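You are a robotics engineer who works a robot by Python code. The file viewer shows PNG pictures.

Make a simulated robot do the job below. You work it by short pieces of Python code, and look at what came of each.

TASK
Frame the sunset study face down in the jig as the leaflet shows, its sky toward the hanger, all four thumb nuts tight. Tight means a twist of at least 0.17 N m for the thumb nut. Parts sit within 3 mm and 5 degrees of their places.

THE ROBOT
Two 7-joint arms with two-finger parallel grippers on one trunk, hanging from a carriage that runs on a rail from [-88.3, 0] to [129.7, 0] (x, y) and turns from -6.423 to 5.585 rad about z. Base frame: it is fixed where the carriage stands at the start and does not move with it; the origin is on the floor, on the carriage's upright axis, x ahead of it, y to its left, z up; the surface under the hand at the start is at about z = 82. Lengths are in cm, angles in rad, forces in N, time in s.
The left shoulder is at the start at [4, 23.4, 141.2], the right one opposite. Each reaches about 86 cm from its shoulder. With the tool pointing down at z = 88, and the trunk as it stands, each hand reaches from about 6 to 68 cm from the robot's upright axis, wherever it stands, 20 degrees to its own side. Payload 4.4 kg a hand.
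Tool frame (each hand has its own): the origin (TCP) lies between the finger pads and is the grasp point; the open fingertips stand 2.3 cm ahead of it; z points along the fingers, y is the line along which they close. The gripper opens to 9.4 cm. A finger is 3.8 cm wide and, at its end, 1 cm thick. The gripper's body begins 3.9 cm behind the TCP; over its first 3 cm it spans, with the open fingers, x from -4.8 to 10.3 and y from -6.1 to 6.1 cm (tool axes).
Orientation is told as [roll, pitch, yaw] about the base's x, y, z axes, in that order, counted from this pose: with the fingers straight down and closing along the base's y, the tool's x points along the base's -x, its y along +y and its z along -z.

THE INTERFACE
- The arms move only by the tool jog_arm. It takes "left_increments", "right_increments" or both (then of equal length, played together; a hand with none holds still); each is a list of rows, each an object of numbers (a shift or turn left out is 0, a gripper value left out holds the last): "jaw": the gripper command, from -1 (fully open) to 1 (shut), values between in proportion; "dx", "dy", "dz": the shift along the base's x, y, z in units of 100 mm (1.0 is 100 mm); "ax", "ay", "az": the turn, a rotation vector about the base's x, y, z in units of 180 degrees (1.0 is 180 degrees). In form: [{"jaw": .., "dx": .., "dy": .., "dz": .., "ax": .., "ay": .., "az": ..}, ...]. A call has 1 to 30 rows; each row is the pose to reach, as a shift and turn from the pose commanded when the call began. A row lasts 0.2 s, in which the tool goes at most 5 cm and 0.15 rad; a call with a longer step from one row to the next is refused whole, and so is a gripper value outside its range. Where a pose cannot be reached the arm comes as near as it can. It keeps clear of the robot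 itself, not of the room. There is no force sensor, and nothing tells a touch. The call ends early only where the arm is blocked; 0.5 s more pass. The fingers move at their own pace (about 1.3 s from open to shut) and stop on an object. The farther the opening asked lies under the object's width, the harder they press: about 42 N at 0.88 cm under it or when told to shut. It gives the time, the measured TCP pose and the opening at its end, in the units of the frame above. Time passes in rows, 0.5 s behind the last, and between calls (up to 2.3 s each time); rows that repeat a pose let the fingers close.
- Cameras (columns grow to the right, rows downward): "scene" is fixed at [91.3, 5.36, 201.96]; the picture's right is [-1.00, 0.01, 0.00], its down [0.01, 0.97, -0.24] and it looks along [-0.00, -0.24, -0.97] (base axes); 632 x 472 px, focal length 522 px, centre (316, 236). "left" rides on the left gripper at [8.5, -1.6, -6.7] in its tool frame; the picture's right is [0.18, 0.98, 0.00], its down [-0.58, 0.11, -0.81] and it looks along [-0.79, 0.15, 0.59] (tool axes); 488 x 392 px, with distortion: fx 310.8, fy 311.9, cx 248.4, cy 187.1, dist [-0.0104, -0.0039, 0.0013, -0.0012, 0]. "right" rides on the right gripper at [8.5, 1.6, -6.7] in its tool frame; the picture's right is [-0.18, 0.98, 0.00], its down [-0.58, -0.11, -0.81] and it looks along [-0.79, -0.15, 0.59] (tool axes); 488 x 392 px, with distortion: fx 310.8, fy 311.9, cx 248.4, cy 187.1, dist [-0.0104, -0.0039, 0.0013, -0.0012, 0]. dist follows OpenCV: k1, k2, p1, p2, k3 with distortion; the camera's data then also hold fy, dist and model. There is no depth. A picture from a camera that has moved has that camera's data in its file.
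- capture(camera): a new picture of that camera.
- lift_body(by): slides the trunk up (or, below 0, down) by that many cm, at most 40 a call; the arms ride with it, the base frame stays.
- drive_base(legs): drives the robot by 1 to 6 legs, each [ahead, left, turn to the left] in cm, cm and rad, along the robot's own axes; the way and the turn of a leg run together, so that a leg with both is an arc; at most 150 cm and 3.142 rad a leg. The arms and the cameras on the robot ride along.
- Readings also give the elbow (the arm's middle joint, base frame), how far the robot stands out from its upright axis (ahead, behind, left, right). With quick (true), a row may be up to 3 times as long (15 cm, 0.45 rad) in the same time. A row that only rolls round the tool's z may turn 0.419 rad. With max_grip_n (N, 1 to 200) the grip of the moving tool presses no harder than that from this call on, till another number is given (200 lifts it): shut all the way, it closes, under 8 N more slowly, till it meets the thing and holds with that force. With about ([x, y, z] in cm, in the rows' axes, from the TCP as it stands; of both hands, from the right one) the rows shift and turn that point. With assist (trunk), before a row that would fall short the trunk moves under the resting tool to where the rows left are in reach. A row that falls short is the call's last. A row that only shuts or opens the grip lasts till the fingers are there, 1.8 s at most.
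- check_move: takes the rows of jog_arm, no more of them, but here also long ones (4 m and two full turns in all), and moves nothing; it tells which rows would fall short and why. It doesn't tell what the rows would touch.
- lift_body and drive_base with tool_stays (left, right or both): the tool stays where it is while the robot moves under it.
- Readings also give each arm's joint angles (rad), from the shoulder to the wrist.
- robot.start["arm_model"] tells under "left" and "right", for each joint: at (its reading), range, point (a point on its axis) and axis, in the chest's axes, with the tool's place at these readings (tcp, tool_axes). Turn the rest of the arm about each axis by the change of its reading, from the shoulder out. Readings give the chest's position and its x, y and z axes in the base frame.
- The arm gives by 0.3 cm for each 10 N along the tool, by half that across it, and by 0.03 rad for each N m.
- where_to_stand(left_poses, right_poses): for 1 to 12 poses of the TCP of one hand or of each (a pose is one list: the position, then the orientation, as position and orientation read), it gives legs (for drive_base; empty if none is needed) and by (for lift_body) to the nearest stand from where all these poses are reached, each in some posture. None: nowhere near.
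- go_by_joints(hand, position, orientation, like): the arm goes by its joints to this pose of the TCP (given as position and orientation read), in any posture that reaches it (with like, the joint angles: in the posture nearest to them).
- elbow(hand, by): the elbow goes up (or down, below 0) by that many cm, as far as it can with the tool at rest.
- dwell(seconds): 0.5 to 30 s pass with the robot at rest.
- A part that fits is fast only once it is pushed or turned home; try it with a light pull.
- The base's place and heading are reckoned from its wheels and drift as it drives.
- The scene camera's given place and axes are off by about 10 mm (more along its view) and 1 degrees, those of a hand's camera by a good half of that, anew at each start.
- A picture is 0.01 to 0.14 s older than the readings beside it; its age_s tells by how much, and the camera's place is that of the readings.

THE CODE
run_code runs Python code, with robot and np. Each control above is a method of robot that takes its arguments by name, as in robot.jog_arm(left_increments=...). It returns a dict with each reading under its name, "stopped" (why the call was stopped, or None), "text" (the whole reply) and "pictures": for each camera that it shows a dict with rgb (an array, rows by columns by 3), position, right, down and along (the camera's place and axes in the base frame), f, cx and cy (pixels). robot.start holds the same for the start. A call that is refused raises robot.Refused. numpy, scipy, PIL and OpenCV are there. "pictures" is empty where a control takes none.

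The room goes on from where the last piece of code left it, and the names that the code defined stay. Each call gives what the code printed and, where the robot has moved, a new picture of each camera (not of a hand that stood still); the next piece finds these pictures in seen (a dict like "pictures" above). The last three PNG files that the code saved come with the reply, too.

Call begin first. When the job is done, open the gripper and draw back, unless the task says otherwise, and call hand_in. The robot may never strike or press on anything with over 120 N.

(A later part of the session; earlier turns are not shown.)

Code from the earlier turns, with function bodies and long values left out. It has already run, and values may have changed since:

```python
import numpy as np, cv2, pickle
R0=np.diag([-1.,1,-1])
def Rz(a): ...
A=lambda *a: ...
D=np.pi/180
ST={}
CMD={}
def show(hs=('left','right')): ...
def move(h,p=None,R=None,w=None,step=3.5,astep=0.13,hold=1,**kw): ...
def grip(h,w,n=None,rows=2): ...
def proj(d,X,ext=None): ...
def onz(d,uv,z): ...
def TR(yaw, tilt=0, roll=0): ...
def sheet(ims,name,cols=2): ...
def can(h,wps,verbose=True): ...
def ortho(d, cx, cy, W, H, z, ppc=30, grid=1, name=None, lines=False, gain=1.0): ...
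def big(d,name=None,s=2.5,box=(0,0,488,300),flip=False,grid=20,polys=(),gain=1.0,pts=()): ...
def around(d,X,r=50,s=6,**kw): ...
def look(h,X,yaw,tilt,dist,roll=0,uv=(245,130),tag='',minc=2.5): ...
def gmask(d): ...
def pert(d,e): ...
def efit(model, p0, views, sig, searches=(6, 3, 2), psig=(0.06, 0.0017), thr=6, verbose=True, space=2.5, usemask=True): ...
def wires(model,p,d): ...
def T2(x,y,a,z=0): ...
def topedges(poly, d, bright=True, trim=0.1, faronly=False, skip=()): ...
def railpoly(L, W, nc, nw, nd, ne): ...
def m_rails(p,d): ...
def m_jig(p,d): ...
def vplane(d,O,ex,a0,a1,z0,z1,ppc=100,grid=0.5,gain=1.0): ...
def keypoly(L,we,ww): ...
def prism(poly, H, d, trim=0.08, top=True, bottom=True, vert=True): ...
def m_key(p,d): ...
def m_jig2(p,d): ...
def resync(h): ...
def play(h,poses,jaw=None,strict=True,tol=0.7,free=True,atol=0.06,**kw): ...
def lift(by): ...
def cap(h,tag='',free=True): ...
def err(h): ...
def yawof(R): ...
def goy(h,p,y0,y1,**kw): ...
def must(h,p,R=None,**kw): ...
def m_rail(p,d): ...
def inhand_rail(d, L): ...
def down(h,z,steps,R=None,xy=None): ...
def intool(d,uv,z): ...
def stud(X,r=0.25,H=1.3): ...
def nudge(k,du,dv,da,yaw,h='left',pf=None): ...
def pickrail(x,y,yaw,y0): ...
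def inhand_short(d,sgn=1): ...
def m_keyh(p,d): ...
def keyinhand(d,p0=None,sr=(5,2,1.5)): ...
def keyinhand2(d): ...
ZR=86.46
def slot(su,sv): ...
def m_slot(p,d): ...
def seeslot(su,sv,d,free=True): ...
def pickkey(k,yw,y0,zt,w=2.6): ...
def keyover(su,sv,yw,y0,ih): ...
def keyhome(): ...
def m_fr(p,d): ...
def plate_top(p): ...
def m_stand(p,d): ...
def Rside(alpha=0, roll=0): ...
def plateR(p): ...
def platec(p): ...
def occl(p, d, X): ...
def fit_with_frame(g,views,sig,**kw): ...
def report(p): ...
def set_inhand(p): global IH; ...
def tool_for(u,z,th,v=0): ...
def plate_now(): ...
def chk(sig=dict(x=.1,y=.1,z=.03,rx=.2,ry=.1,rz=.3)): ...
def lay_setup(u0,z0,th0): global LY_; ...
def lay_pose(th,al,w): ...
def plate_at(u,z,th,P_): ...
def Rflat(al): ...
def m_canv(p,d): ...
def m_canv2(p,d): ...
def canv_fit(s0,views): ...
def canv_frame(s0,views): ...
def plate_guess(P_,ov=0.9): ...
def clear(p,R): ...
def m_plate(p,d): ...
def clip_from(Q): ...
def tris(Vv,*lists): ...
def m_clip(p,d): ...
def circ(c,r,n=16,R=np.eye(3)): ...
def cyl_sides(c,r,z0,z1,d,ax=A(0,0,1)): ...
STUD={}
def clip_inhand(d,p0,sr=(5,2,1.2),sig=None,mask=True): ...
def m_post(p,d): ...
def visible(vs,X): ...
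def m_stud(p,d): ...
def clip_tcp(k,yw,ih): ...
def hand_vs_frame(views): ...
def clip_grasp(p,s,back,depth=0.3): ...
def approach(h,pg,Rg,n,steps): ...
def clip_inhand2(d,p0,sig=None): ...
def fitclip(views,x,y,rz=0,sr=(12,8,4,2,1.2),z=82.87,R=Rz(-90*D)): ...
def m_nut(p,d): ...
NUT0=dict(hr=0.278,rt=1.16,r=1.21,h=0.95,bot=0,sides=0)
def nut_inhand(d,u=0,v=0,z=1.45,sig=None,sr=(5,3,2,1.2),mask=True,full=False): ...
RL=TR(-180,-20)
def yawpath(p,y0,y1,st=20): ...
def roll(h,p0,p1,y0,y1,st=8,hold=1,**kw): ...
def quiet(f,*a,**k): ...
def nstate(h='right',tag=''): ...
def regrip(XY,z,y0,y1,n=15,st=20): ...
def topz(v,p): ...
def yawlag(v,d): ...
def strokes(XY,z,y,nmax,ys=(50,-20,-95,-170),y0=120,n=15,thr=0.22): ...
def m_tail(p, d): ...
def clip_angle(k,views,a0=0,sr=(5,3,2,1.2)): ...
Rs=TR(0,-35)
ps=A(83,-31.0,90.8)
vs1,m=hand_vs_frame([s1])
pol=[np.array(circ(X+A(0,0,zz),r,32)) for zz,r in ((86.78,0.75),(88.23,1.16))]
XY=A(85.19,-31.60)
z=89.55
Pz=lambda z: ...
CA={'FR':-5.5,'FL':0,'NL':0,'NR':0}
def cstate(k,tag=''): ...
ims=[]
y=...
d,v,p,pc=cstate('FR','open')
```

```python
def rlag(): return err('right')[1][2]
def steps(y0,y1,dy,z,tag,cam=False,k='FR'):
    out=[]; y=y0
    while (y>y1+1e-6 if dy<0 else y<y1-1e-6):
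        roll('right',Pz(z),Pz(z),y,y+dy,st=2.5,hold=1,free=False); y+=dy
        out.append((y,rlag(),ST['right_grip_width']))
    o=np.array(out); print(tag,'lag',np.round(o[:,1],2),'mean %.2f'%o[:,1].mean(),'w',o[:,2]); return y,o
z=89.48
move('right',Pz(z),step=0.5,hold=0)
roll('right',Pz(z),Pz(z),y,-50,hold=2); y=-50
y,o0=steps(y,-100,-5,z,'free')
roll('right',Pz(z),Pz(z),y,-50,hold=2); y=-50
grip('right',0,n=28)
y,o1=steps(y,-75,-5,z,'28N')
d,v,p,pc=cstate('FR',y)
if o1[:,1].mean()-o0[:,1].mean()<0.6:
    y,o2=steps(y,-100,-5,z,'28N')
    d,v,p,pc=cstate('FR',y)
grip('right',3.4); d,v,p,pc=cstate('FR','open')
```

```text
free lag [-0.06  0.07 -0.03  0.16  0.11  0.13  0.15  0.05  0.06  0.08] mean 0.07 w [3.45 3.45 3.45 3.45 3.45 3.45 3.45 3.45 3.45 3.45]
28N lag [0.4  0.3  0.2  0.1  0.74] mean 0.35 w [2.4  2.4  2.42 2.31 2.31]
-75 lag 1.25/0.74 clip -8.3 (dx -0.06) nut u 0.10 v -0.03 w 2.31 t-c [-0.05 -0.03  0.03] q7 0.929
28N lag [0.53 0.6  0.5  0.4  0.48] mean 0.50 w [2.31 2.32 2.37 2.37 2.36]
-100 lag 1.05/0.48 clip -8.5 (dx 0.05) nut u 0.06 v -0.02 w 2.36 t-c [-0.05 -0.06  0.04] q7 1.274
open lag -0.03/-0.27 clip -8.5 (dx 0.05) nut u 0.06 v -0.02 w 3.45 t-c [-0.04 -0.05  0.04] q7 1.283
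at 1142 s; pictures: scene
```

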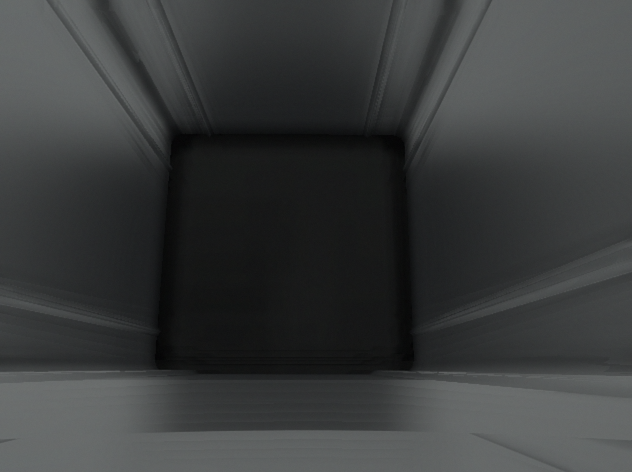

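```python
roll('right',Pz(z),Pz(z),y,-160,st=20,hold=2); y=-160
grip('right',0,n=36)
for y1 in (-130,-100,-70,-30,20,80):
    dz=0.08*abs(y1-y)/360
    roll('right',Pz(z),Pz(z+dz),y,y1,hold=2,free=False); y=y1; z+=dz
    if -135<y<-55: d,v,p,pc=cstate('FR',y)
    else: print(y,rlag(),ST['right_grip_width'])
grip('right',3.6)
roll('right',Pz(z),Pz(z),y,-90,st=20,hold=2); y=-90
d,v,p,pc=cstate('FR','open')
big(v,'a.png',4,box=(170,20,350,200),polys=wires(m_tail,pc,v),gain=1.5)
```

```text
-130 lag -0.40/-0.35 clip -8.1 (dx 0.05) nut u 0.04 v -0.02 w 2.35 t-c [-0.03 -0.03  0.12] q7 1.693
-100 lag -0.28/-0.10 clip -7.1 (dx 0.04) nut u 0.04 v -0.02 w 2.35 t-c [-0.07 -0.04  0.09] q7 1.288
-70 lag -0.38/-0.07 clip -7.6 (dx -0.07) nut u 0.04 v -0.02 w 2.35 t-c [-0.07 -0.02  0.09] q7 0.866
-30 0.0344791648302463 2.35
20 0.28282013868976474 2.35
80 0.15688135180848045 2.35
open lag -0.08/0.05 clip -5.9 (dx -0.01) nut u 0.08 v -0.02 w 3.62 t-c [-0.1   0.01  0.07] q7 1.147
at 1158 s; pictures: scene, right, a.png
```

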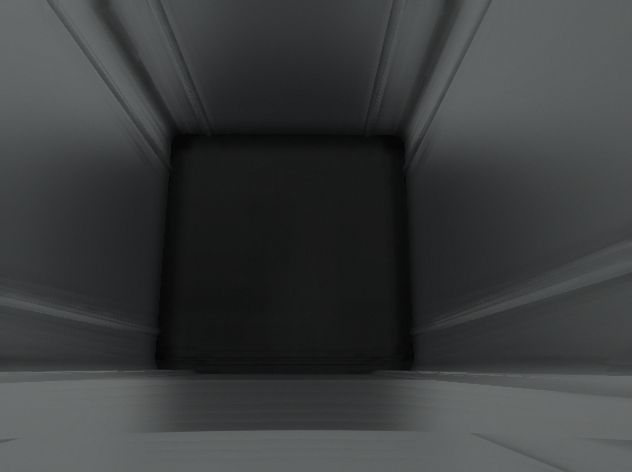

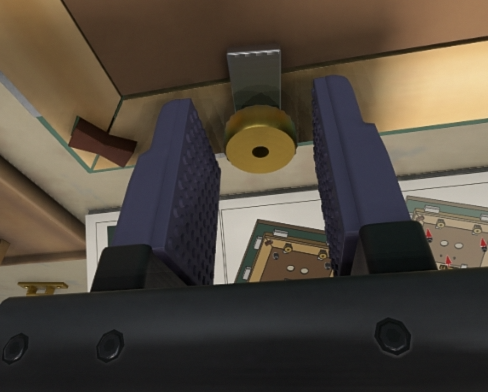

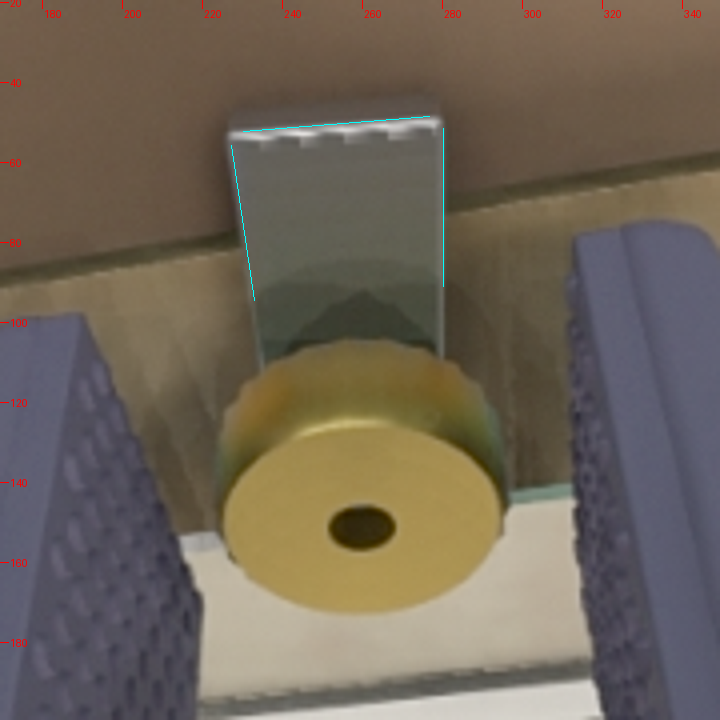

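```python
def set_clip(k,ang,Sx=None,w0=3.1,n=8):
    Sx=STUD[k] if Sx is None else Sx
    yaw=-90.15+ang; f=Rz(yaw*D)[:,0]
    p=A(Sx[0],Sx[1],0)+(-3.35*f if k[0]=='F' else 3.35*f)
    cur=CMD['right'][0]
    if cur[2]<91.4: move('right',A(cur[0],cur[1],91.6),step=1.5,hold=0)
    grip('right',w0)
    must('right',p+A(0,0,91.6),TR(yaw))
    move('right',p+A(0,0,89.3),step=1.0,hold=1); move('right',p+A(0,0,88.82),step=0.4,hold=2,free=False); print('down',err('right'))
    grip('right',0,n=n); print('w',ST['right_grip_width'],err('right'))
    grip('right',2.6)
    move('right',p+A(0,0,91.6),step=1.0,hold=0)
set_clip('FR',4.0,A(85.19,-31.62))
grip('right',3.6)
must('right',Pz(91.6),TR(-90)); move('right',Pz(z),step=1,hold=2); y=-90
CA['FR']=3; d,v,p,pc=cstate('FR','open')
big(v,'a.png',4,box=(170,20,350,200),polys=wires(m_tail,pc,v),gain=1.5)
```

```text
down (array([-0.005,  0.018,  0.07 ]), array([ 0.195, -0.331,  0.091]))
w 1.54 (array([0.015, 0.028, 0.03 ]), array([ 0.187, -0.217,  0.091]))
open lag -0.28/-0.13 clip 3.9 (dx 0.07) nut u 0.14 v 0.01 w 3.63 t-c [-0.13  0.02  0.03] q7 1.143
at 1170 s; pictures: scene, a.png
```

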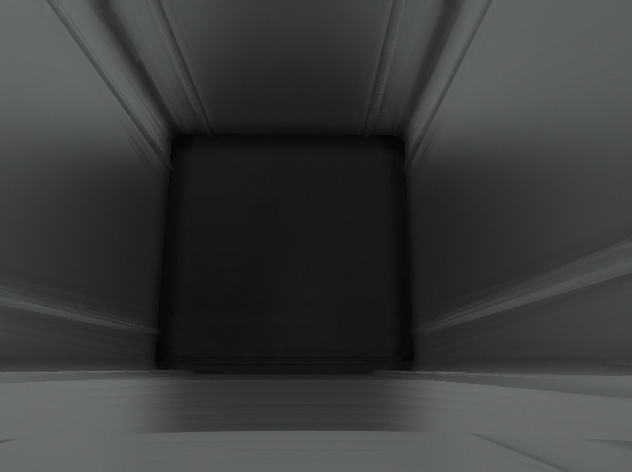

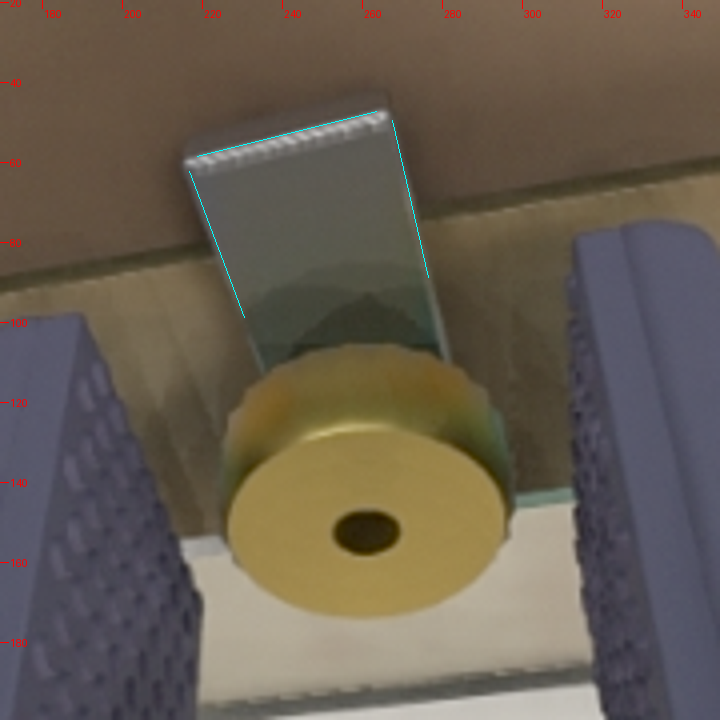

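```python
z=89.55
roll('right',Pz(z),Pz(z),y,130,st=20,hold=2); y=130
grip('right',0,n=28); w0=ST['right_grip_width']; print(w0)
for y1 in (60,10,-30,-60,-80,-95,-110,-125,-140):
    dz=0.08*abs(y1-y)/360
    roll('right',Pz(z),Pz(z-dz),y,y1,hold=1,free=False); y=y1; z-=dz
    if -135<y<-55: d,v,p,pc=cstate('FR',y)
    else: print(y,round(rlag(),2),ST['right_grip_width'])
    if abs(ST['right_grip_width']-w0)>0.03 and y<-100: break
l0=rlag(); q0=ST['right_joint angles'][6]
grip('right',3.6); print('springback',l0-rlag(),ST['right_joint angles'][6]-q0)
roll('right',Pz(z),Pz(z),y,-90,st=20,hold=2); y=-90
d,v,p,pc=cstate('FR','open')
big(v,'a.png',4,box=(170,20,350,200),polys=wires(m_tail,pc,v),gain=1.5)
```

```text
2.33
60 0.05 2.33
10 0.31 2.33
-30 0.09 2.33
-60 lag 1.10/0.53 clip 1.1 (dx -0.01) nut u 0.08 v -0.02 w 2.33 t-c [-0.08  0.02  0.04] q7 0.672
-80 lag 0.55/0.30 clip 0.7 (dx 0.03) nut u 0.08 v -0.02 w 2.33 t-c [-0.06  0.05  0.09] q7 0.96
-95 lag 0.69/0.58 clip 1.3 (dx 0.11) nut u 0.07 v -0.02 w 2.35 t-c [-0.04  0.03  0.1 ] q7 1.157
-110 lag 0.80/0.39 clip -0.2 (dx 0.01) nut u 0.04 v -0.02 w 2.32 t-c [-0.07 -0.    0.07] q7 1.37
-125 lag 0.07/-0.02 clip 0.0 (dx 0.11) nut u -0.05 v -0.02 w 2.4 t-c [-0.07 -0.07  0.1 ] q7 1.569
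springback 0.0 0.0
open lag 0.38/0.22 clip 0.5 (dx 0.12) nut u 0.04 v -0.01 w 3.59 t-c [-0.03 -0.03  0.07] q7 1.103
at 1186 s; pictures: scene, a.png
```

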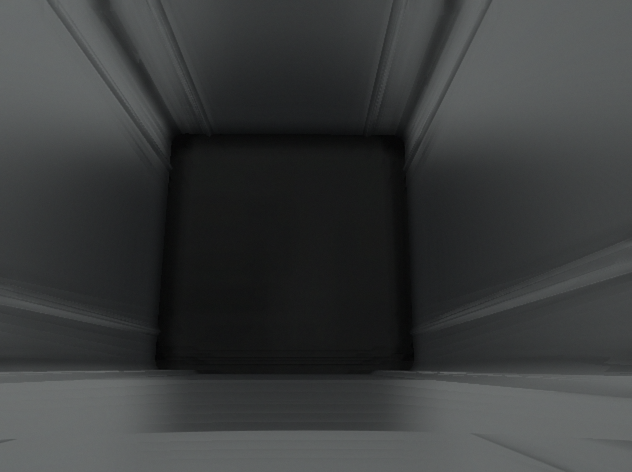

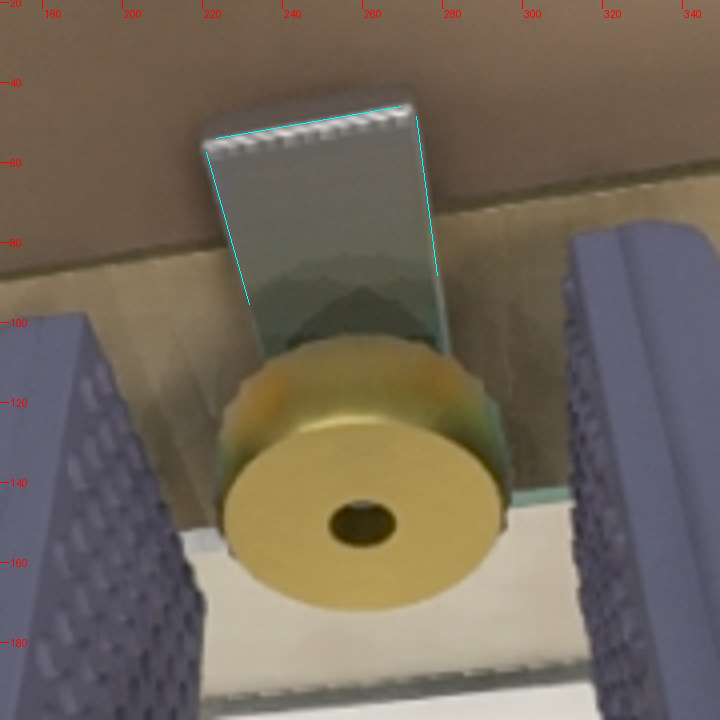

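```python
def proof(k,z,y,n=28,nmax=10,dy=2.0,goal=0.6):
    grip('right',0,n=n); out=[]; w0=ST['right_grip_width']
    for i in range(nmax):
        roll('right',Pz(z),Pz(z),y,y-dy,st=2.5,hold=1,free=False); y-=dy
        out.append((round(rlag(),2),ST['right_grip_width']))
        if out[-1][0]>goal: break
    print('w0',w0,out)
    d,v,p,pc=cstate(k,'load'); l0=rlag(); c0=yawlag(v,d); q0=ST['right_joint angles'][6]
    grip('right',3.6); d,v,p,pc=cstate(k,'open')
    print('springback read %.2f cam %.2f q7 %.3f'%(l0-rlag(),c0-yawlag(v,d),ST['right_joint angles'][6]-q0))
    return y,v,pc
z=89.49
roll('right',Pz(z),Pz(z),y,-80,hold=2); y=-80
y,v,pc=proof('FR',z,y)
```

```text
w0 2.34 [(np.float64(0.58), 2.34), (np.float64(0.52), 2.34), (np.float64(0.74), 2.35)]
load lag 1.11/0.74 clip 0.0 (dx 0.09) nut u 0.02 v -0.02 w 2.35 t-c [-0.03 -0.04  0.07] q7 1.037
open lag 0.15/0.06 clip -0.2 (dx 0.07) nut u 0.02 v -0.02 w 3.63 t-c [-0.05 -0.04  0.06] q7 1.045
springback read 0.69 cam 0.96 q7 0.008
at 1191 s; pictures: scene, right
```

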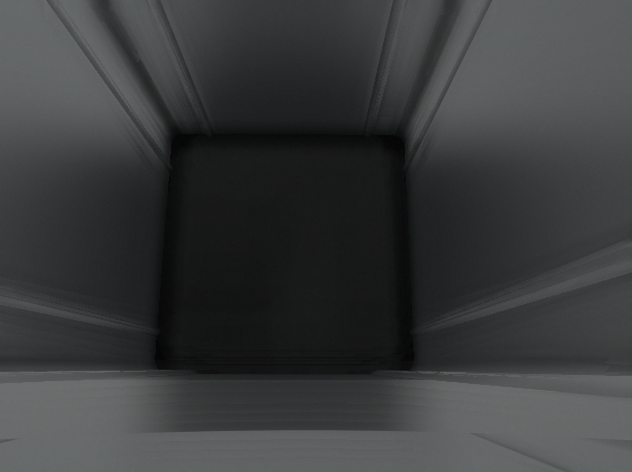

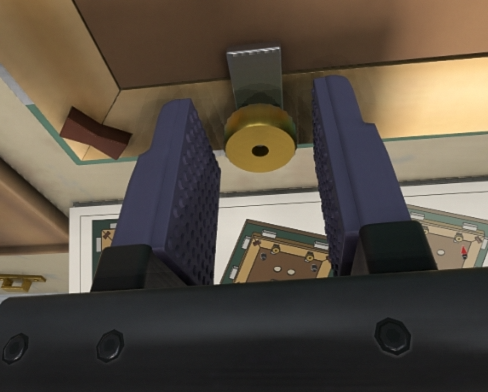

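```python
move('right',Pz(92),step=1.2,hold=0)
must('left',A(110,-29,97),RL); must('left',A(122,-27,102),TR(-150))
def set_clip(k,ang,Sx=None,w0=3.1,n=8,off=3.35):
    Sx=STUD[k] if Sx is None else Sx
    yaw=-90.15+ang; f=Rz(yaw*D)[:,0]
    p=A(Sx[0],Sx[1],0)+(-off*f if k[0]=='F' else off*f)
    cur=CMD['right'][0]
    if cur[2]<91.4: move('right',A(cur[0],cur[1],91.6),step=1.5,hold=0)
    grip('right',w0)
    must('right',p+A(0,0,91.6),TR(yaw),hold=2)
    d=cap('right'); vs,_=hand_vs_frame([d]); e=vs[0]['t']-d['cmd'][0]; p=p-A(e[0],e[1],0)*0.7
    move('right',p+A(0,0,89.3),step=1.0,hold=1); move('right',p+A(0,0,88.82),step=0.4,hold=2,free=False); print('down',err('right'))
    grip('right',0,n=n); print('w',ST['right_grip_width'],err('right'))
    grip('right',2.2)
    move('right',p+A(0,0,91.6),step=1.0,hold=2)
    d=cap('right'); vs,_=quiet(hand_vs_frame,[d]); pc=clip_angle(k,vs,ang); CA[k]=pc['a']
    return big(vs[0],None,3,box=(170,0,350,180),polys=wires(m_tail,pc,vs[0]),gain=1.2)
ims=[]
must('right',A(90,-29,93),TR(-88))
ims.append(set_clip('FL',4.2,A(96.06,-31.67),w0=2.4,off=1.0))
must('right',A(96,-20,93),TR(-88))
ims.append(set_clip('NL',4.2,A(96.14,-13.12),w0=2.4,off=1.0))
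must('right',A(90,-15,93),TR(-88))
ims.append(set_clip('NR',4.2,A(85.19,-13.16),w0=2.4,off=1.0))
sheet(ims,'a.png',3)
```

```text
n 395 med px 0.09 k=0.000(1.000)
true-cmd [-0.078 -0.003  0.162] [0.031 0.255 0.057]
down (array([-0.044, -0.17 ,  0.04 ]), array([ 0.049,  0.118, -0.223]))
w 1.53 (array([-0.024, -0.17 ,  0.05 ]), array([ 0.049,  0.118, -0.223]))
n 104 med px 0.24 x=96.032(0.018) y=-31.683(0.012) a=4.401(0.430)
n 587 med px 0.14 k=0.000(1.000)
true-cmd [-0.079 -0.05   0.072] [-0.02   0.013 -0.165]
down (array([-0.086,  0.022, -0.1  ]), array([-0.061,  0.053, -0.166]))
w 1.5 (array([-0.076, -0.008, -0.09 ]), array([-0.061,  0.053, -0.166]))
n 80 med px 0.20 x=96.134(0.022) y=-13.278(0.016) a=4.044(0.577)
n 448 med px 0.10 k=0.000(1.000)
true-cmd [-0.098 -0.004  0.056] [ 0.035 -0.024  0.072]
down (array([ 0.041,  0.064, -0.09 ]), array([ 0.123, -0.106,  0.178]))
w 1.56 (array([-0.059, -0.086,  0.03 ]), array([ 0.123, -0.106,  0.178]))
n 82 med px 0.26 x=85.173(0.021) y=-13.213(0.015) a=4.333(0.569)
at 1222 s; pictures: scene, right, left, a.png
```

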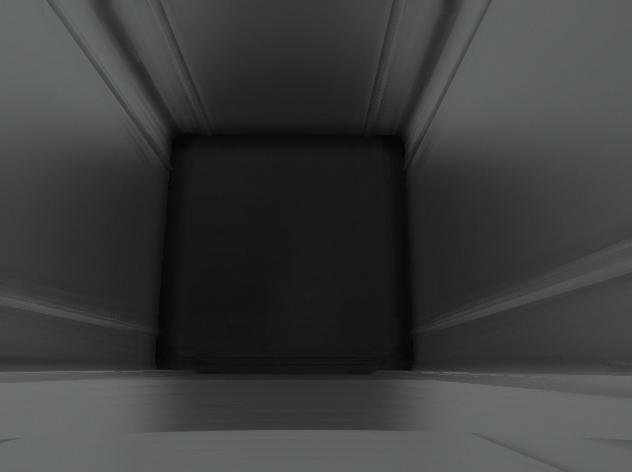

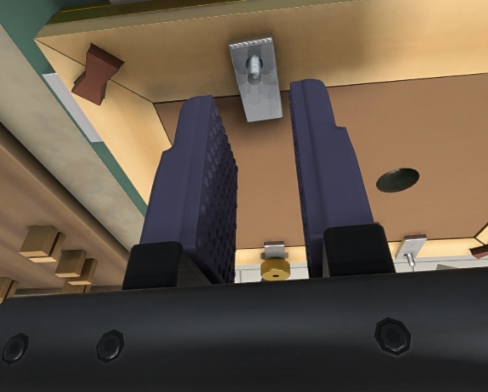

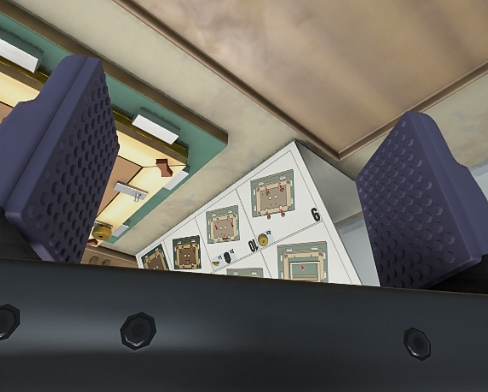

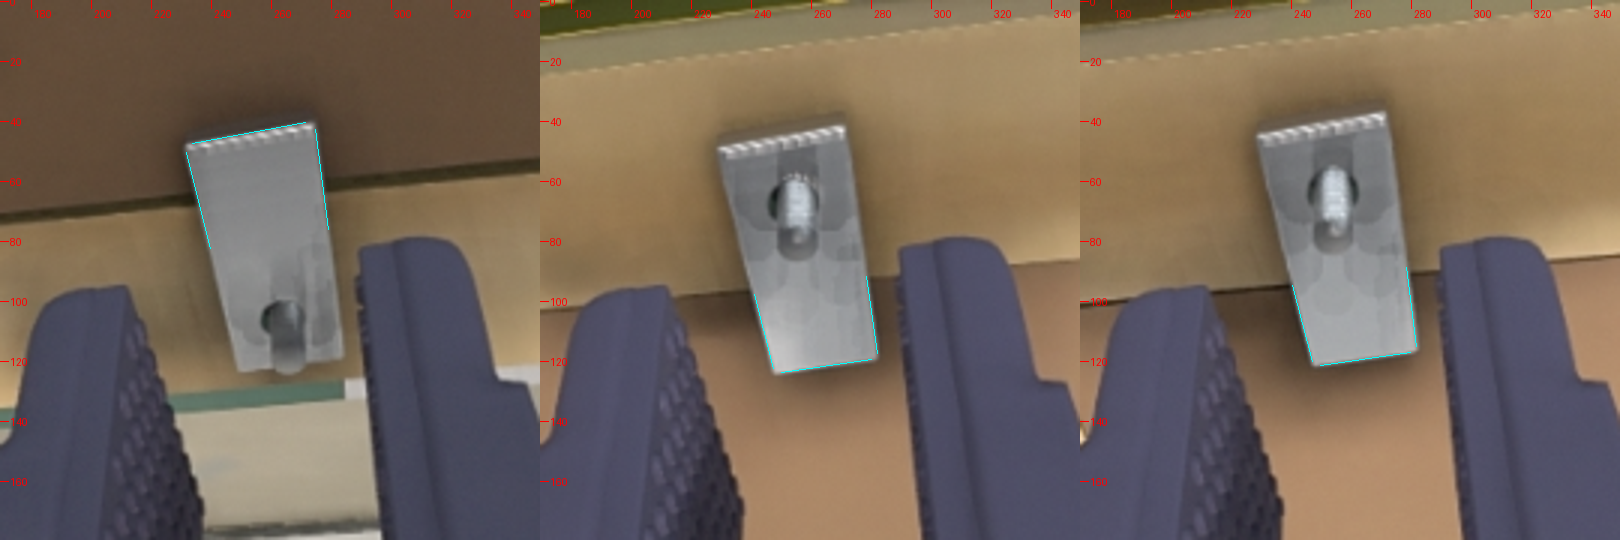

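```python
def clip_angle(k,views,a0=0,sr=(5,3,2,1.2)):
    Sx=STUD[k]
    p,_=efit(m_tail,dict(x=Sx[0],y=Sx[1],z=ZR+0.39,yaw0=(90 if k[0]=='F' else -90)-0.15,a=a0),views,dict(x=.05,y=.08,a=8),searches=sr,psig=(0.01,0.0003),space=1.0); return p
import cv2
def find_hole(d,X,r=45):
    uv=proj(d,X)[0]; im=d['rgb'].astype(float)
    R_,G_,B_=im[...,0],im[...,1],im[...,2]
    m=((G_-B_)/(R_+G_+B_+1)>0.15).astype(np.uint8)
    m=cv2.morphologyEx(m,cv2.MORPH_CLOSE,np.ones((5,5),np.uint8))
    n,lab,st,cen=cv2.connectedComponentsWithStats(m)
    c=[(np.linalg.norm(cen[i]-uv),i) for i in range(1,n) if st[i,4]>400]
    i=min(c)[1]; return cen[i],st[i]
def locate_nut(X,yaw,zt):
    Rn=TR(yaw); f=Rz(yaw*D)[:,0]
    must('right',A(X[0],X[1],zt+9)-f*1.5,Rn,hold=2); a=cap('right')
    uv,st=find_hole(a,A(X[0],X[1],zt-0.4)); Y=onz(a,uv,zt-0.45); print(uv,st,Y)
    must('right',A(Y[0],Y[1],zt+4.5),Rn,hold=2); b=cap('right')
    p,vs=efit(m_nut,dict(NUT0,x=Y[0],y=Y[1],z=zt),[a,b],dict(x=.3,y=.3,z=.06),searches=(6,4,2,1.2),psig=(0.04,0.002),space=1.2)
    sheet([around(v,A(p['x'],p['y'],zt),r=45,s=5,gain=1.3,polys=wires(m_nut,p,v)) for v in vs],'a.png',2)
    return p
must('right',A(80,-16,95),TR(-90)); grip('right',3.4)
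must('right',A(60,-19,95),TR(-90))
p=locate_nut(A(51.5,-20.8),-90,83.83)
```

```text
[266.053  69.971] [ 244   45   46   51 1805] [ 51.594 -21.603  83.38 ]
n 104 med px 0.10 x=51.630(0.031) y=-21.743(0.050) z=83.818(0.050)
at 1228 s; pictures: scene, right, a.png
```

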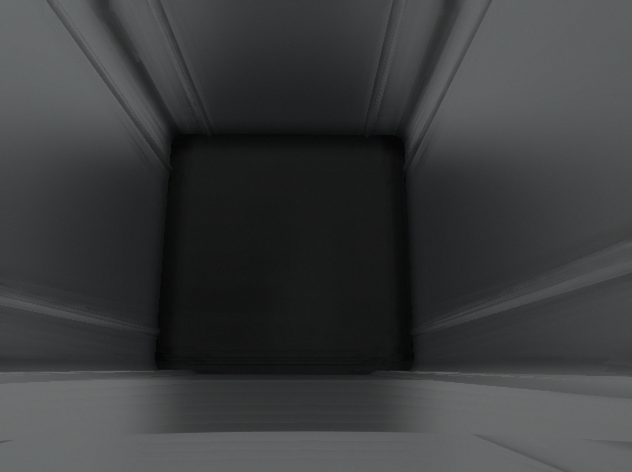

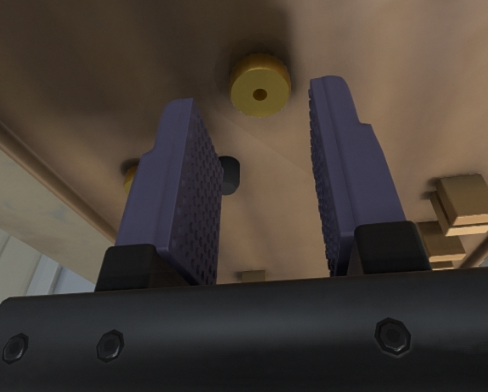

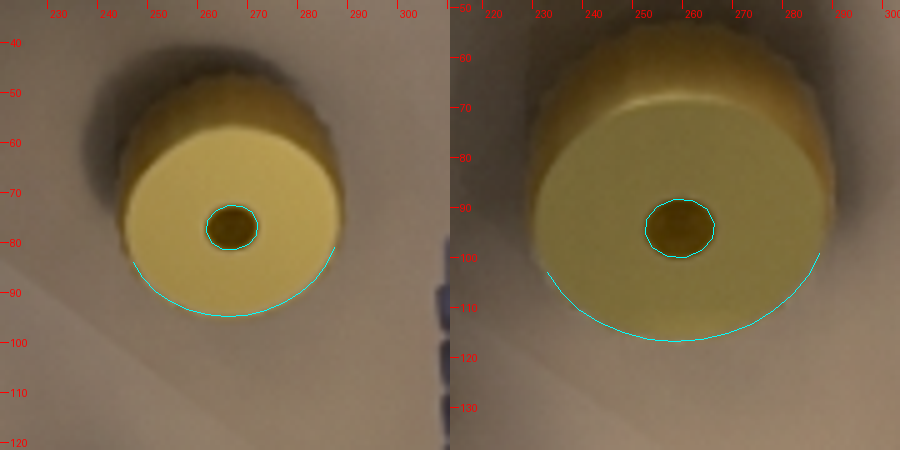

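```python
def pick_nut(p,yaw):
    Rn=TR(yaw); pn=A(p['x'],p['y'],p['z']+1.42)
    move('right',pn+A(0,0,1.5),Rn,step=1.0,hold=1); move('right',pn,Rn,step=0.6,hold=2)
    d=cap('right',free=False); q,w=nut_inhand(d,z=1.42,sig=dict(u=.3,v=.3,z=.05))
    if abs(q['v'])>0.35 or abs(q['u'])>0.3: print('off'); return None
    grip('right',0,n=15); print('w',ST['right_grip_width'])
    move('right',pn+A(0,0,4),Rn,step=1.0,hold=1)
    d=cap('right'); q2,w=nut_inhand(d,z=q['z']); return q2
IHN=pick_nut(p,-90)
S=STUD['NL']
must('right',A(65,-18,96),TR(-90)); must('right',A(S[0],S[1],94),TR(-90),hold=2)
P=A(S[0],S[1],94)
for y1 in (130,90,-170): print(y1,can('right',yawpath(P,-90,y1)))
show()
```

```text
n 61 med px 0.17 u=-0.054(0.044) v=0.058(0.010) z=1.365(0.039)
w 2.41
n 89 med px 0.08 u=-0.062(0.005) v=-0.009(0.006)
right right hand would fall short: row 10, 11 (row 10: the arm would meet the robot's body; short by 0.0 cm and 0.419 rad; another posture of the arm reaches the last pose; with assist the robot looks for a place from which the rows are in reach)
130 False
90 True
-170 True
left p [121.91 -27.01 101.95] o(deg) [  -0.115    0.172 -149.943] w 9.36 err [-0.09 -0.01 -0.05] [ 0.185 -0.091  0.057] q [1.189, 1.122, -2.14, 2.244, 0.778, -1.037, 0.347] elb [147.86, -20.2, 136.56]
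right p [ 96.18 -13.11  94.  ] o(deg) [  0.057   0.229 -89.897] w 2.41 err [0.035 0.011 0.   ] [ 0.229 -0.057  0.103] q [0.087, 0.202, -1.395, 1.916, 0.126, -1.73, 1.422] elb [64.18, -8.04, 108.09]
base [91.9, -0.32, -1.563] chest [91.83, 0.02, 145.13] t 1237.0
at 1237 s; pictures: scene, right
```

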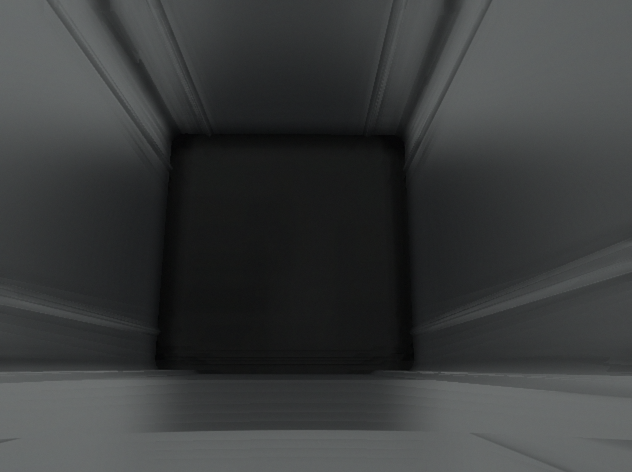

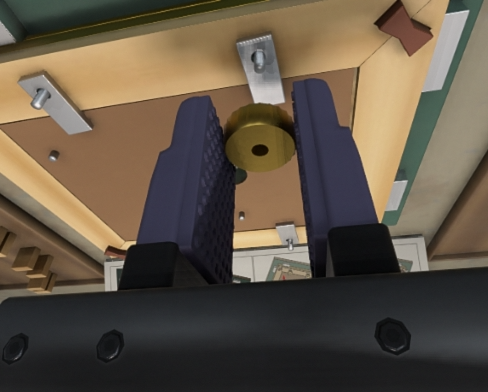

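```python
def m_stud2(p,d):
    c=A(p['x'],p['y'],0); return [(s[0],s[1],None,s[3]) for s in cyl_sides(c,0.25,ZR+0.5,ZR+1.15,d)]
def hover_stud(k,y,yaws,zh=92.2):
    S=STUD[k]; P=A(S[0],S[1],zh); move('right',P,step=1,hold=0); DV=[]
    for y1 in yaws:
        roll('right',P,P,y,y1,hold=2); y=y1; DV.append(cap('right'))
    vs,m=hand_vs_frame(DV)
    p,_=efit(m_stud2,dict(x=S[0],y=S[1]),vs,dict(x=.15,y=.15),searches=(3,2,1.2),psig=(0.01,0.0002),space=0.8)
    sheet([around(v,A(S[0],S[1],87.3),r=25,s=8,gain=1.2,polys=wires(m_stud2,p,v)) for v in vs],'a.png',3)
    return y,vs,p
IHN,_=nut_inhand(cap('right'),z=1.42)
y,vs,ps_=hover_stud('NL',-90,(-90,0,70))
```

```text
n 89 med px 0.11 u=-0.008(0.005) v=-0.016(0.006)
n 1258 med px 0.12 k=0.000(1.000)
true-cmd [-0.11  -0.023  0.094] [ 0.209 -0.187  0.132]
true-cmd [-0.11  -0.074  0.059] [-0.048 -0.099  0.174]
true-cmd [-0.144 -0.029  0.072] [-0.243  0.04  -0.018]
n 72 med px 0.32 x=96.123(0.011) y=-13.223(0.012)
at 1244 s; pictures: scene, right, a.png
```

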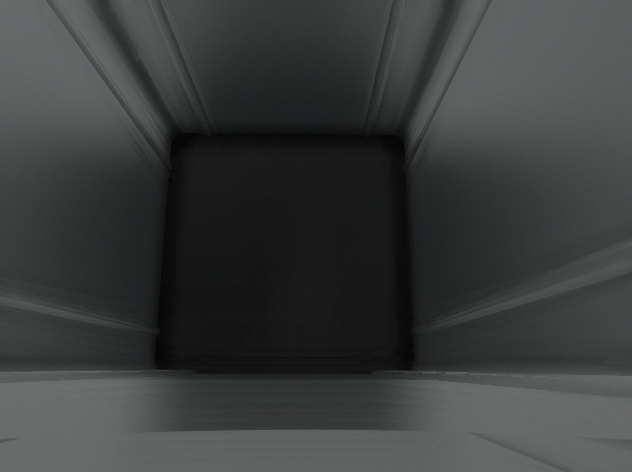

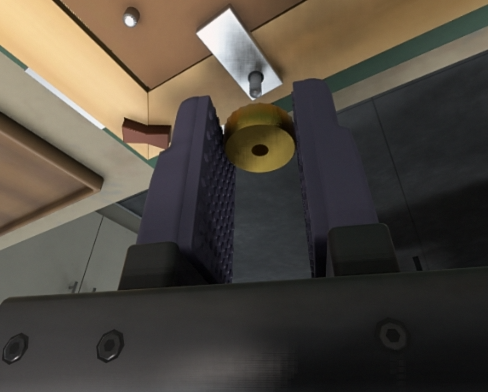

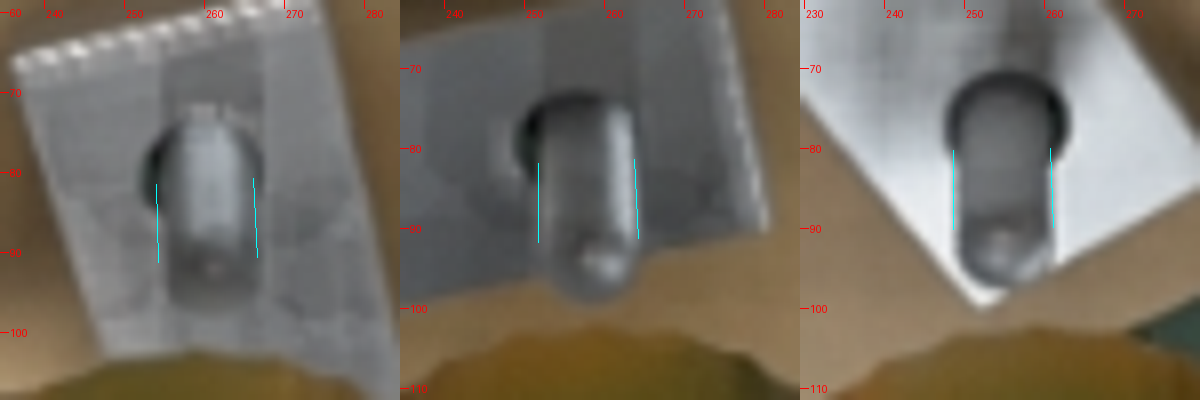

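```python
def seat(XY,zs=(90.7,90.45,90.2,90.0,89.85,89.72)):
    move('right',A(XY[0],XY[1],91.2),step=0.6,hold=1,free=False)
    for z in zs:
        move('right',A(XY[0],XY[1],z),step=0.5,hold=2,free=False); d,v,p=nstate()
        if v['t'][2]-z>0.2 or abs(p['u']-IHN['u'])>0.08: break
    return z,d,v,p
XY=A(96.265,-13.17)
z,d,v,p=seat(XY)
print('top',topz(v,p))
if z<89.9:
    for y1 in (-10,-90,-170):
        roll('right',Pz(z),Pz(z-0.018),y,y1,hold=2,free=False); y=y1; z-=0.018
        d,v,p=nstate(tag=y1); print('   top z',round(topz(v,p),3))
big(d,'a.png',4,box=(160,30,360,230),gain=1.3)
```

```text
z cmd 90.70 true-cmd [-0.07  0.05 -0.06] [0.05 0.25 0.06] nut u 0.000 v -0.017 w 2.41 read [-0.115 -0.07  -0.07 ] 0.02
 z cmd 90.45 true-cmd [-0.01  0.06 -0.02] [0.07 0.37 0.09] nut u 0.000 v -0.018 w 2.41 read [-0.025  0.12  -0.03 ] 0.02
 z cmd 90.20 true-cmd [-0.03  0.04 -0.02] [0.04 0.32 0.09] nut u 0.001 v -0.018 w 2.41 read [-0.105 -0.04   0.05 ] 0.02
 z cmd 90.00 true-cmd [-0.07  0.05 -0.01] [-0.02  0.24  0.05] nut u -0.000 v -0.017 w 2.41 read [-0.125  0.01   0.06 ] 0.02
 z cmd 89.85 true-cmd [-0.08  0.05  0.01] [-0.09  0.21  0.04] nut u -0.001 v -0.017 w 2.41 read [-0.135  0.02   0.11 ] 0.02
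 z cmd 89.72 true-cmd [-0.09  0.04  0.13] [0.02 0.2  0.05] nut u 0.001 v -0.016 w 2.41 read [-0.135  0.01   0.23 ] 0.02
top 88.44233084700295
-10 z cmd 89.70 true-cmd [ 0.03 -0.1   0.06] [-0.28 -0.12 -0.13] nut u -0.008 v -0.017 w 2.41 read [-0.085 -0.14   0.108] -0.03
   top z 88.343
-90 z cmd 89.68 true-cmd [-0.12 -0.16  0.1 ] [0.03 0.07 0.11] nut u 0.005 v -0.018 w 2.4 read [-0.115 -0.14   0.126] 0.05
   top z 88.382
-170 z cmd 89.67 true-cmd [ 0.03 -0.06  0.16] [0.01 0.19 0.25] nut u 0.039 v -0.021 w 2.4 read [-0.185 -0.08  -0.016] -0.17
   top z 88.45
at 1257 s; pictures: scene, right, a.png
```

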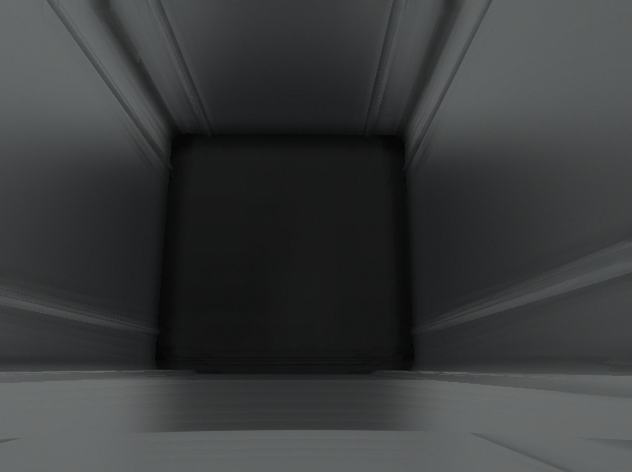

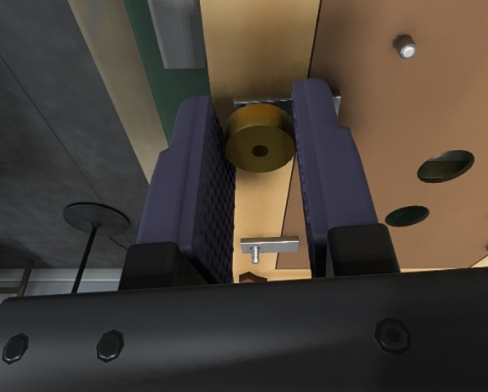

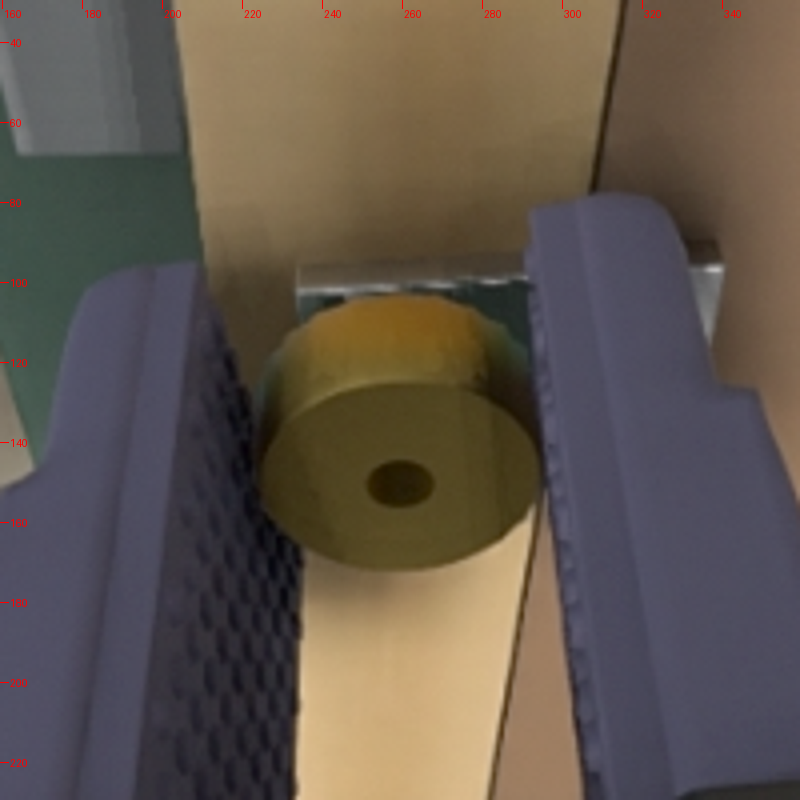

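```python
def pulltest(z):
    l=[]
    for zz in (z+0.15,z+0.35):
        move('right',Pz(zz),step=0.5,hold=2,free=False); d,v,p=quiet(nstate); l.append(round(topz(v,p),3))
    move('right',Pz(z+0.1),step=0.5,hold=1,free=False); print('pull: top z',l); return l[1]-l[0]<0.09
def strokes2(z,y,nmax,y0=70,y1=-170,seg=48,n=28):
    for k in range(nmax):
        regrip(XY,z,y,y0,n=n); y=y0; out=[]; ws=[]
        while y>y1+1:
            yn=max(y1,y-seg); dz=0.08*abs(yn-y)/360
            roll('right',Pz(z),Pz(z-dz),y,yn,hold=1,free=False); y=yn; z-=dz
            lg=rlag(); ws.append(ST['right_grip_width']); out.append('%d:%.2f/%.2f'%(y,lg,ws[-1]))
            if lg>0.42 or (len(ws)>1 and abs(ws[-1]-ws[0])>0.035):
                d,v,p=quiet(nstate); print(' '.join(out),'top %.2f u %.2f'%(topz(v,p),p['u']),'STOP'); return z,y,True
        d,v,p=quiet(nstate); print(' '.join(out),'top %.2f u %.2f z %.2f'%(topz(v,p),p['u'],z))
    return z,y,False
if pulltest(z):
    z=89.74
    z,y,hit=strokes2(z,y,4)
```

```text
pull: top z [np.float64(88.429), np.float64(88.456)]
22:-0.11/2.39 -26:0.10/2.39 -74:0.03/2.39 -122:0.07/2.39 -170:0.06/2.39 top 88.54 u 0.15 z 89.69
22:-0.17/2.37 -26:0.05/2.37 -74:0.15/2.37 -122:0.02/2.37 -170:0.23/2.37 top 88.43 u 0.18 z 89.63
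22:0.00/2.41 -26:-0.24/2.41 -74:0.09/2.41 -122:0.13/2.41 -170:0.18/2.41 top 88.35 u 0.04 z 89.58
22:0.12/2.37 -26:-0.24/2.37 -74:0.20/2.37 -122:-0.04/2.37 -170:0.29/2.37 top 88.31 u 0.01 z 89.53
at 1316 s; pictures: scene
```

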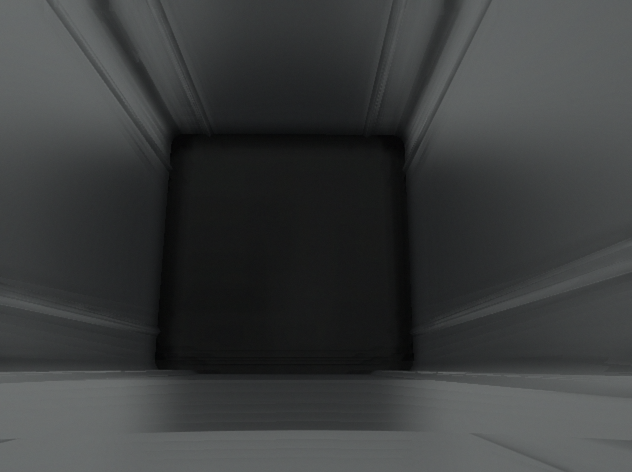

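```python
z=89.56
z,y,hit=strokes2(z,y,3,seg=30)
grip('right',3.6)
roll('right',Pz(z),Pz(z),y,70,st=20,hold=2); y=70
d,v,p,pc=cstate('NL','open')
big(v,'a.png',3,box=(120,0,400,220),polys=wires(m_tail,pc,v),gain=1.3)
```

```text
40:-0.12/2.38 10:-0.15/2.38 -20:-0.17/2.38 -50:0.15/2.38 -80:0.13/2.38 -110:-0.01/2.38 -140:0.08/2.33 top 88.20 u 0.09 STOP
open lag 0.15/0.02 clip 3.0 (dx -0.07) nut u 0.10 v -0.02 w 3.63 t-c [-0.13 -0.02  0.02] q7 -0.613
at 1335 s; pictures: scene, right, a.png
```

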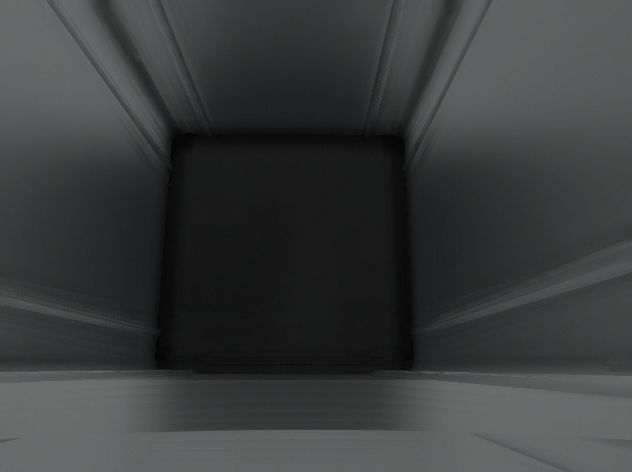

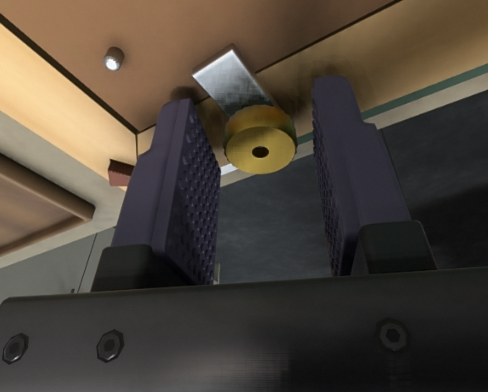

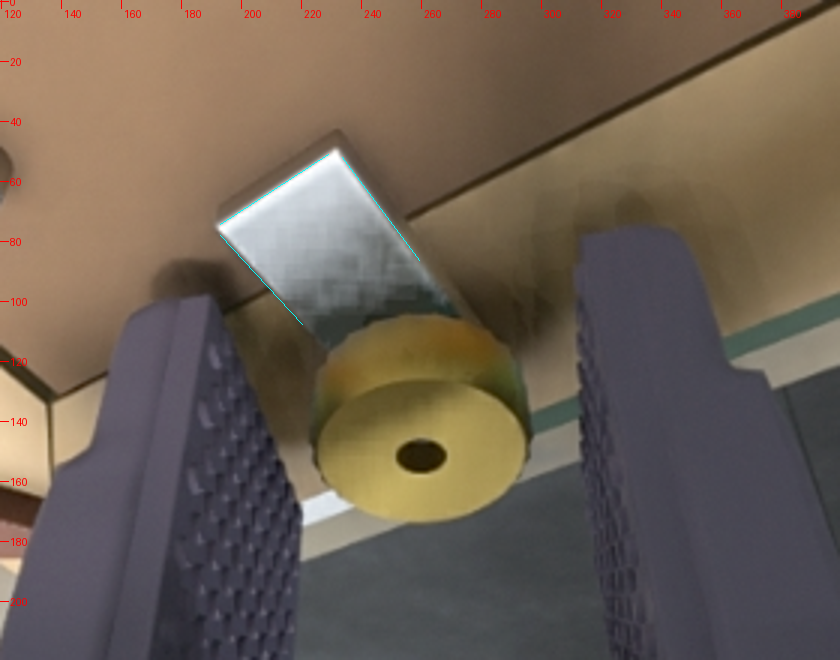

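```python
def finish(z,y,yend=-170,seg=15,n=28):
    grip('right',0,n=n); out=[]; ws=[ST['right_grip_width']]; cnt=0; ok=False
    while y>yend+1:
        yn=max(yend,y-seg); dz=0.08*abs(yn-y)/360
        roll('right',Pz(z),Pz(z-dz),y,yn,hold=1,free=False); y=yn; z-=dz
        lg=rlag(); w=ST['right_grip_width']; out.append('%d:%.2f/%.2f'%(y,lg,w))
        slip=w>min(ws)+0.035; ws.append(w)
        if slip or lg>0.6: ok=True; break
    print(ws[0],' '.join(out),'STOP' if ok else ''); return z,y,ok
z=89.50
z,y,ok=finish(z,y)
grip('right',3.6)
roll('right',Pz(z),Pz(z),y,70,st=20,hold=2); y=70
d,v,p,pc=cstate('NL','open')
if ok: y,v,pc=proof('NL',z,y)
big(v,'a.png',3,box=(120,0,400,220),polys=wires(m_tail,pc,v),gain=1.3)
```

```text
2.34 55:0.18/2.34 40:0.45/2.34 25:0.32/2.34 10:0.54/2.34 -5:0.42/2.34 -20:0.35/2.34 -35:0.28/2.35 -50:0.55/2.35 -65:0.54/2.41 STOP
open lag 0.43/0.30 clip 0.2 (dx -0.10) nut u 0.10 v -0.08 w 3.6 t-c [-0.2   0.03  0.02] q7 -0.62
w0 2.36 [(np.float64(0.58), 2.36), (np.float64(0.64), 2.36)]
load lag 0.75/0.64 clip -0.3 (dx -0.08) nut u 0.03 v -0.02 w 2.36 t-c [-0.12  0.04  0.04] q7 -0.562
open lag 0.06/-0.05 clip -0.2 (dx -0.10) nut u 0.04 v -0.02 w 3.66 t-c [-0.14  0.03  0.05] q7 -0.553
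springback read 0.69 cam 0.70 q7 0.009
at 1350 s; pictures: scene, right, a.png
```

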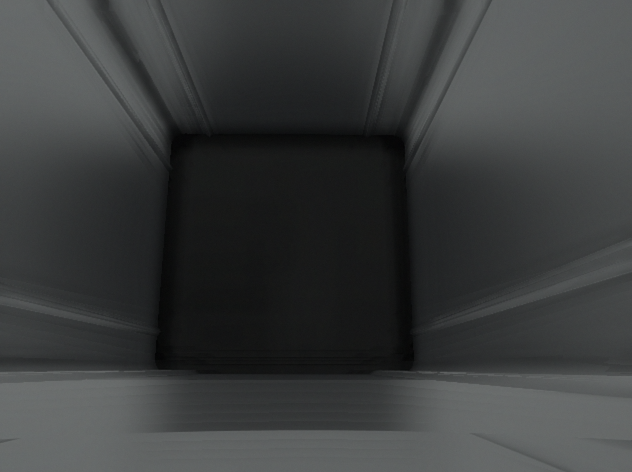

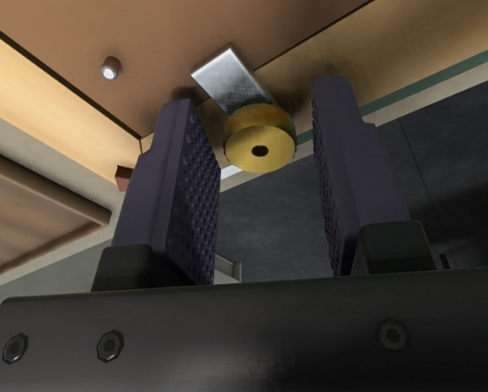

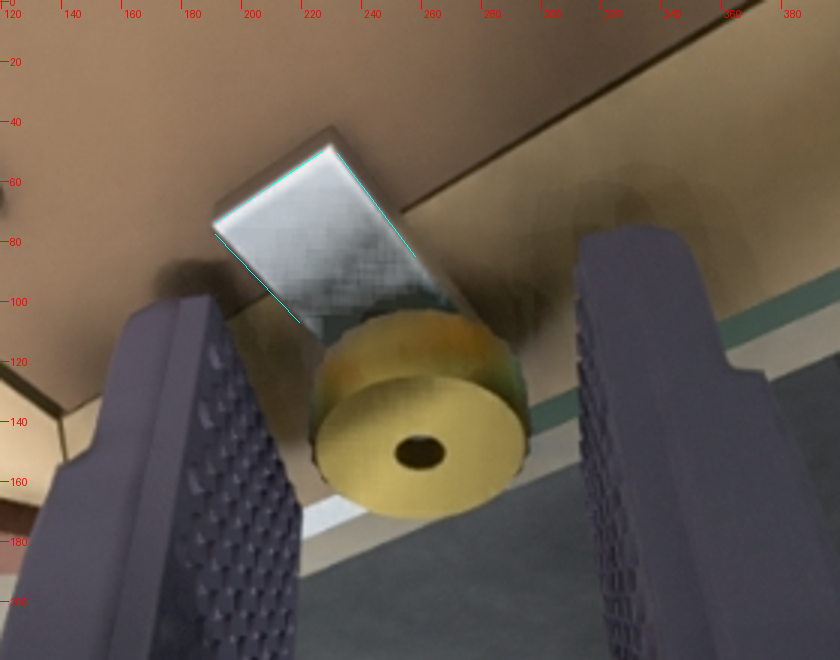

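```python
move('right',Pz(93),step=1.2,hold=0)
roll('right',Pz(93),Pz(94),y,-90,hold=0)
grip('right',3.2)
must('right',A(60,-20,96),TR(-90))
p=locate_nut(A(44.5,-26.6),-90,83.83)
d=cap('right'); ortho(d,45,-27,16,12,82.55,ppc=40,name='b.png')
```

```text
[258.134  61.684] [ 235   37   47   50 1830] [ 44.286 -26.8    83.38 ]
n 96 med px 0.10 x=44.299(0.031) y=-26.968(0.050) z=83.849(0.052)
at 1362 s; pictures: scene, right, a.png, b.png
```

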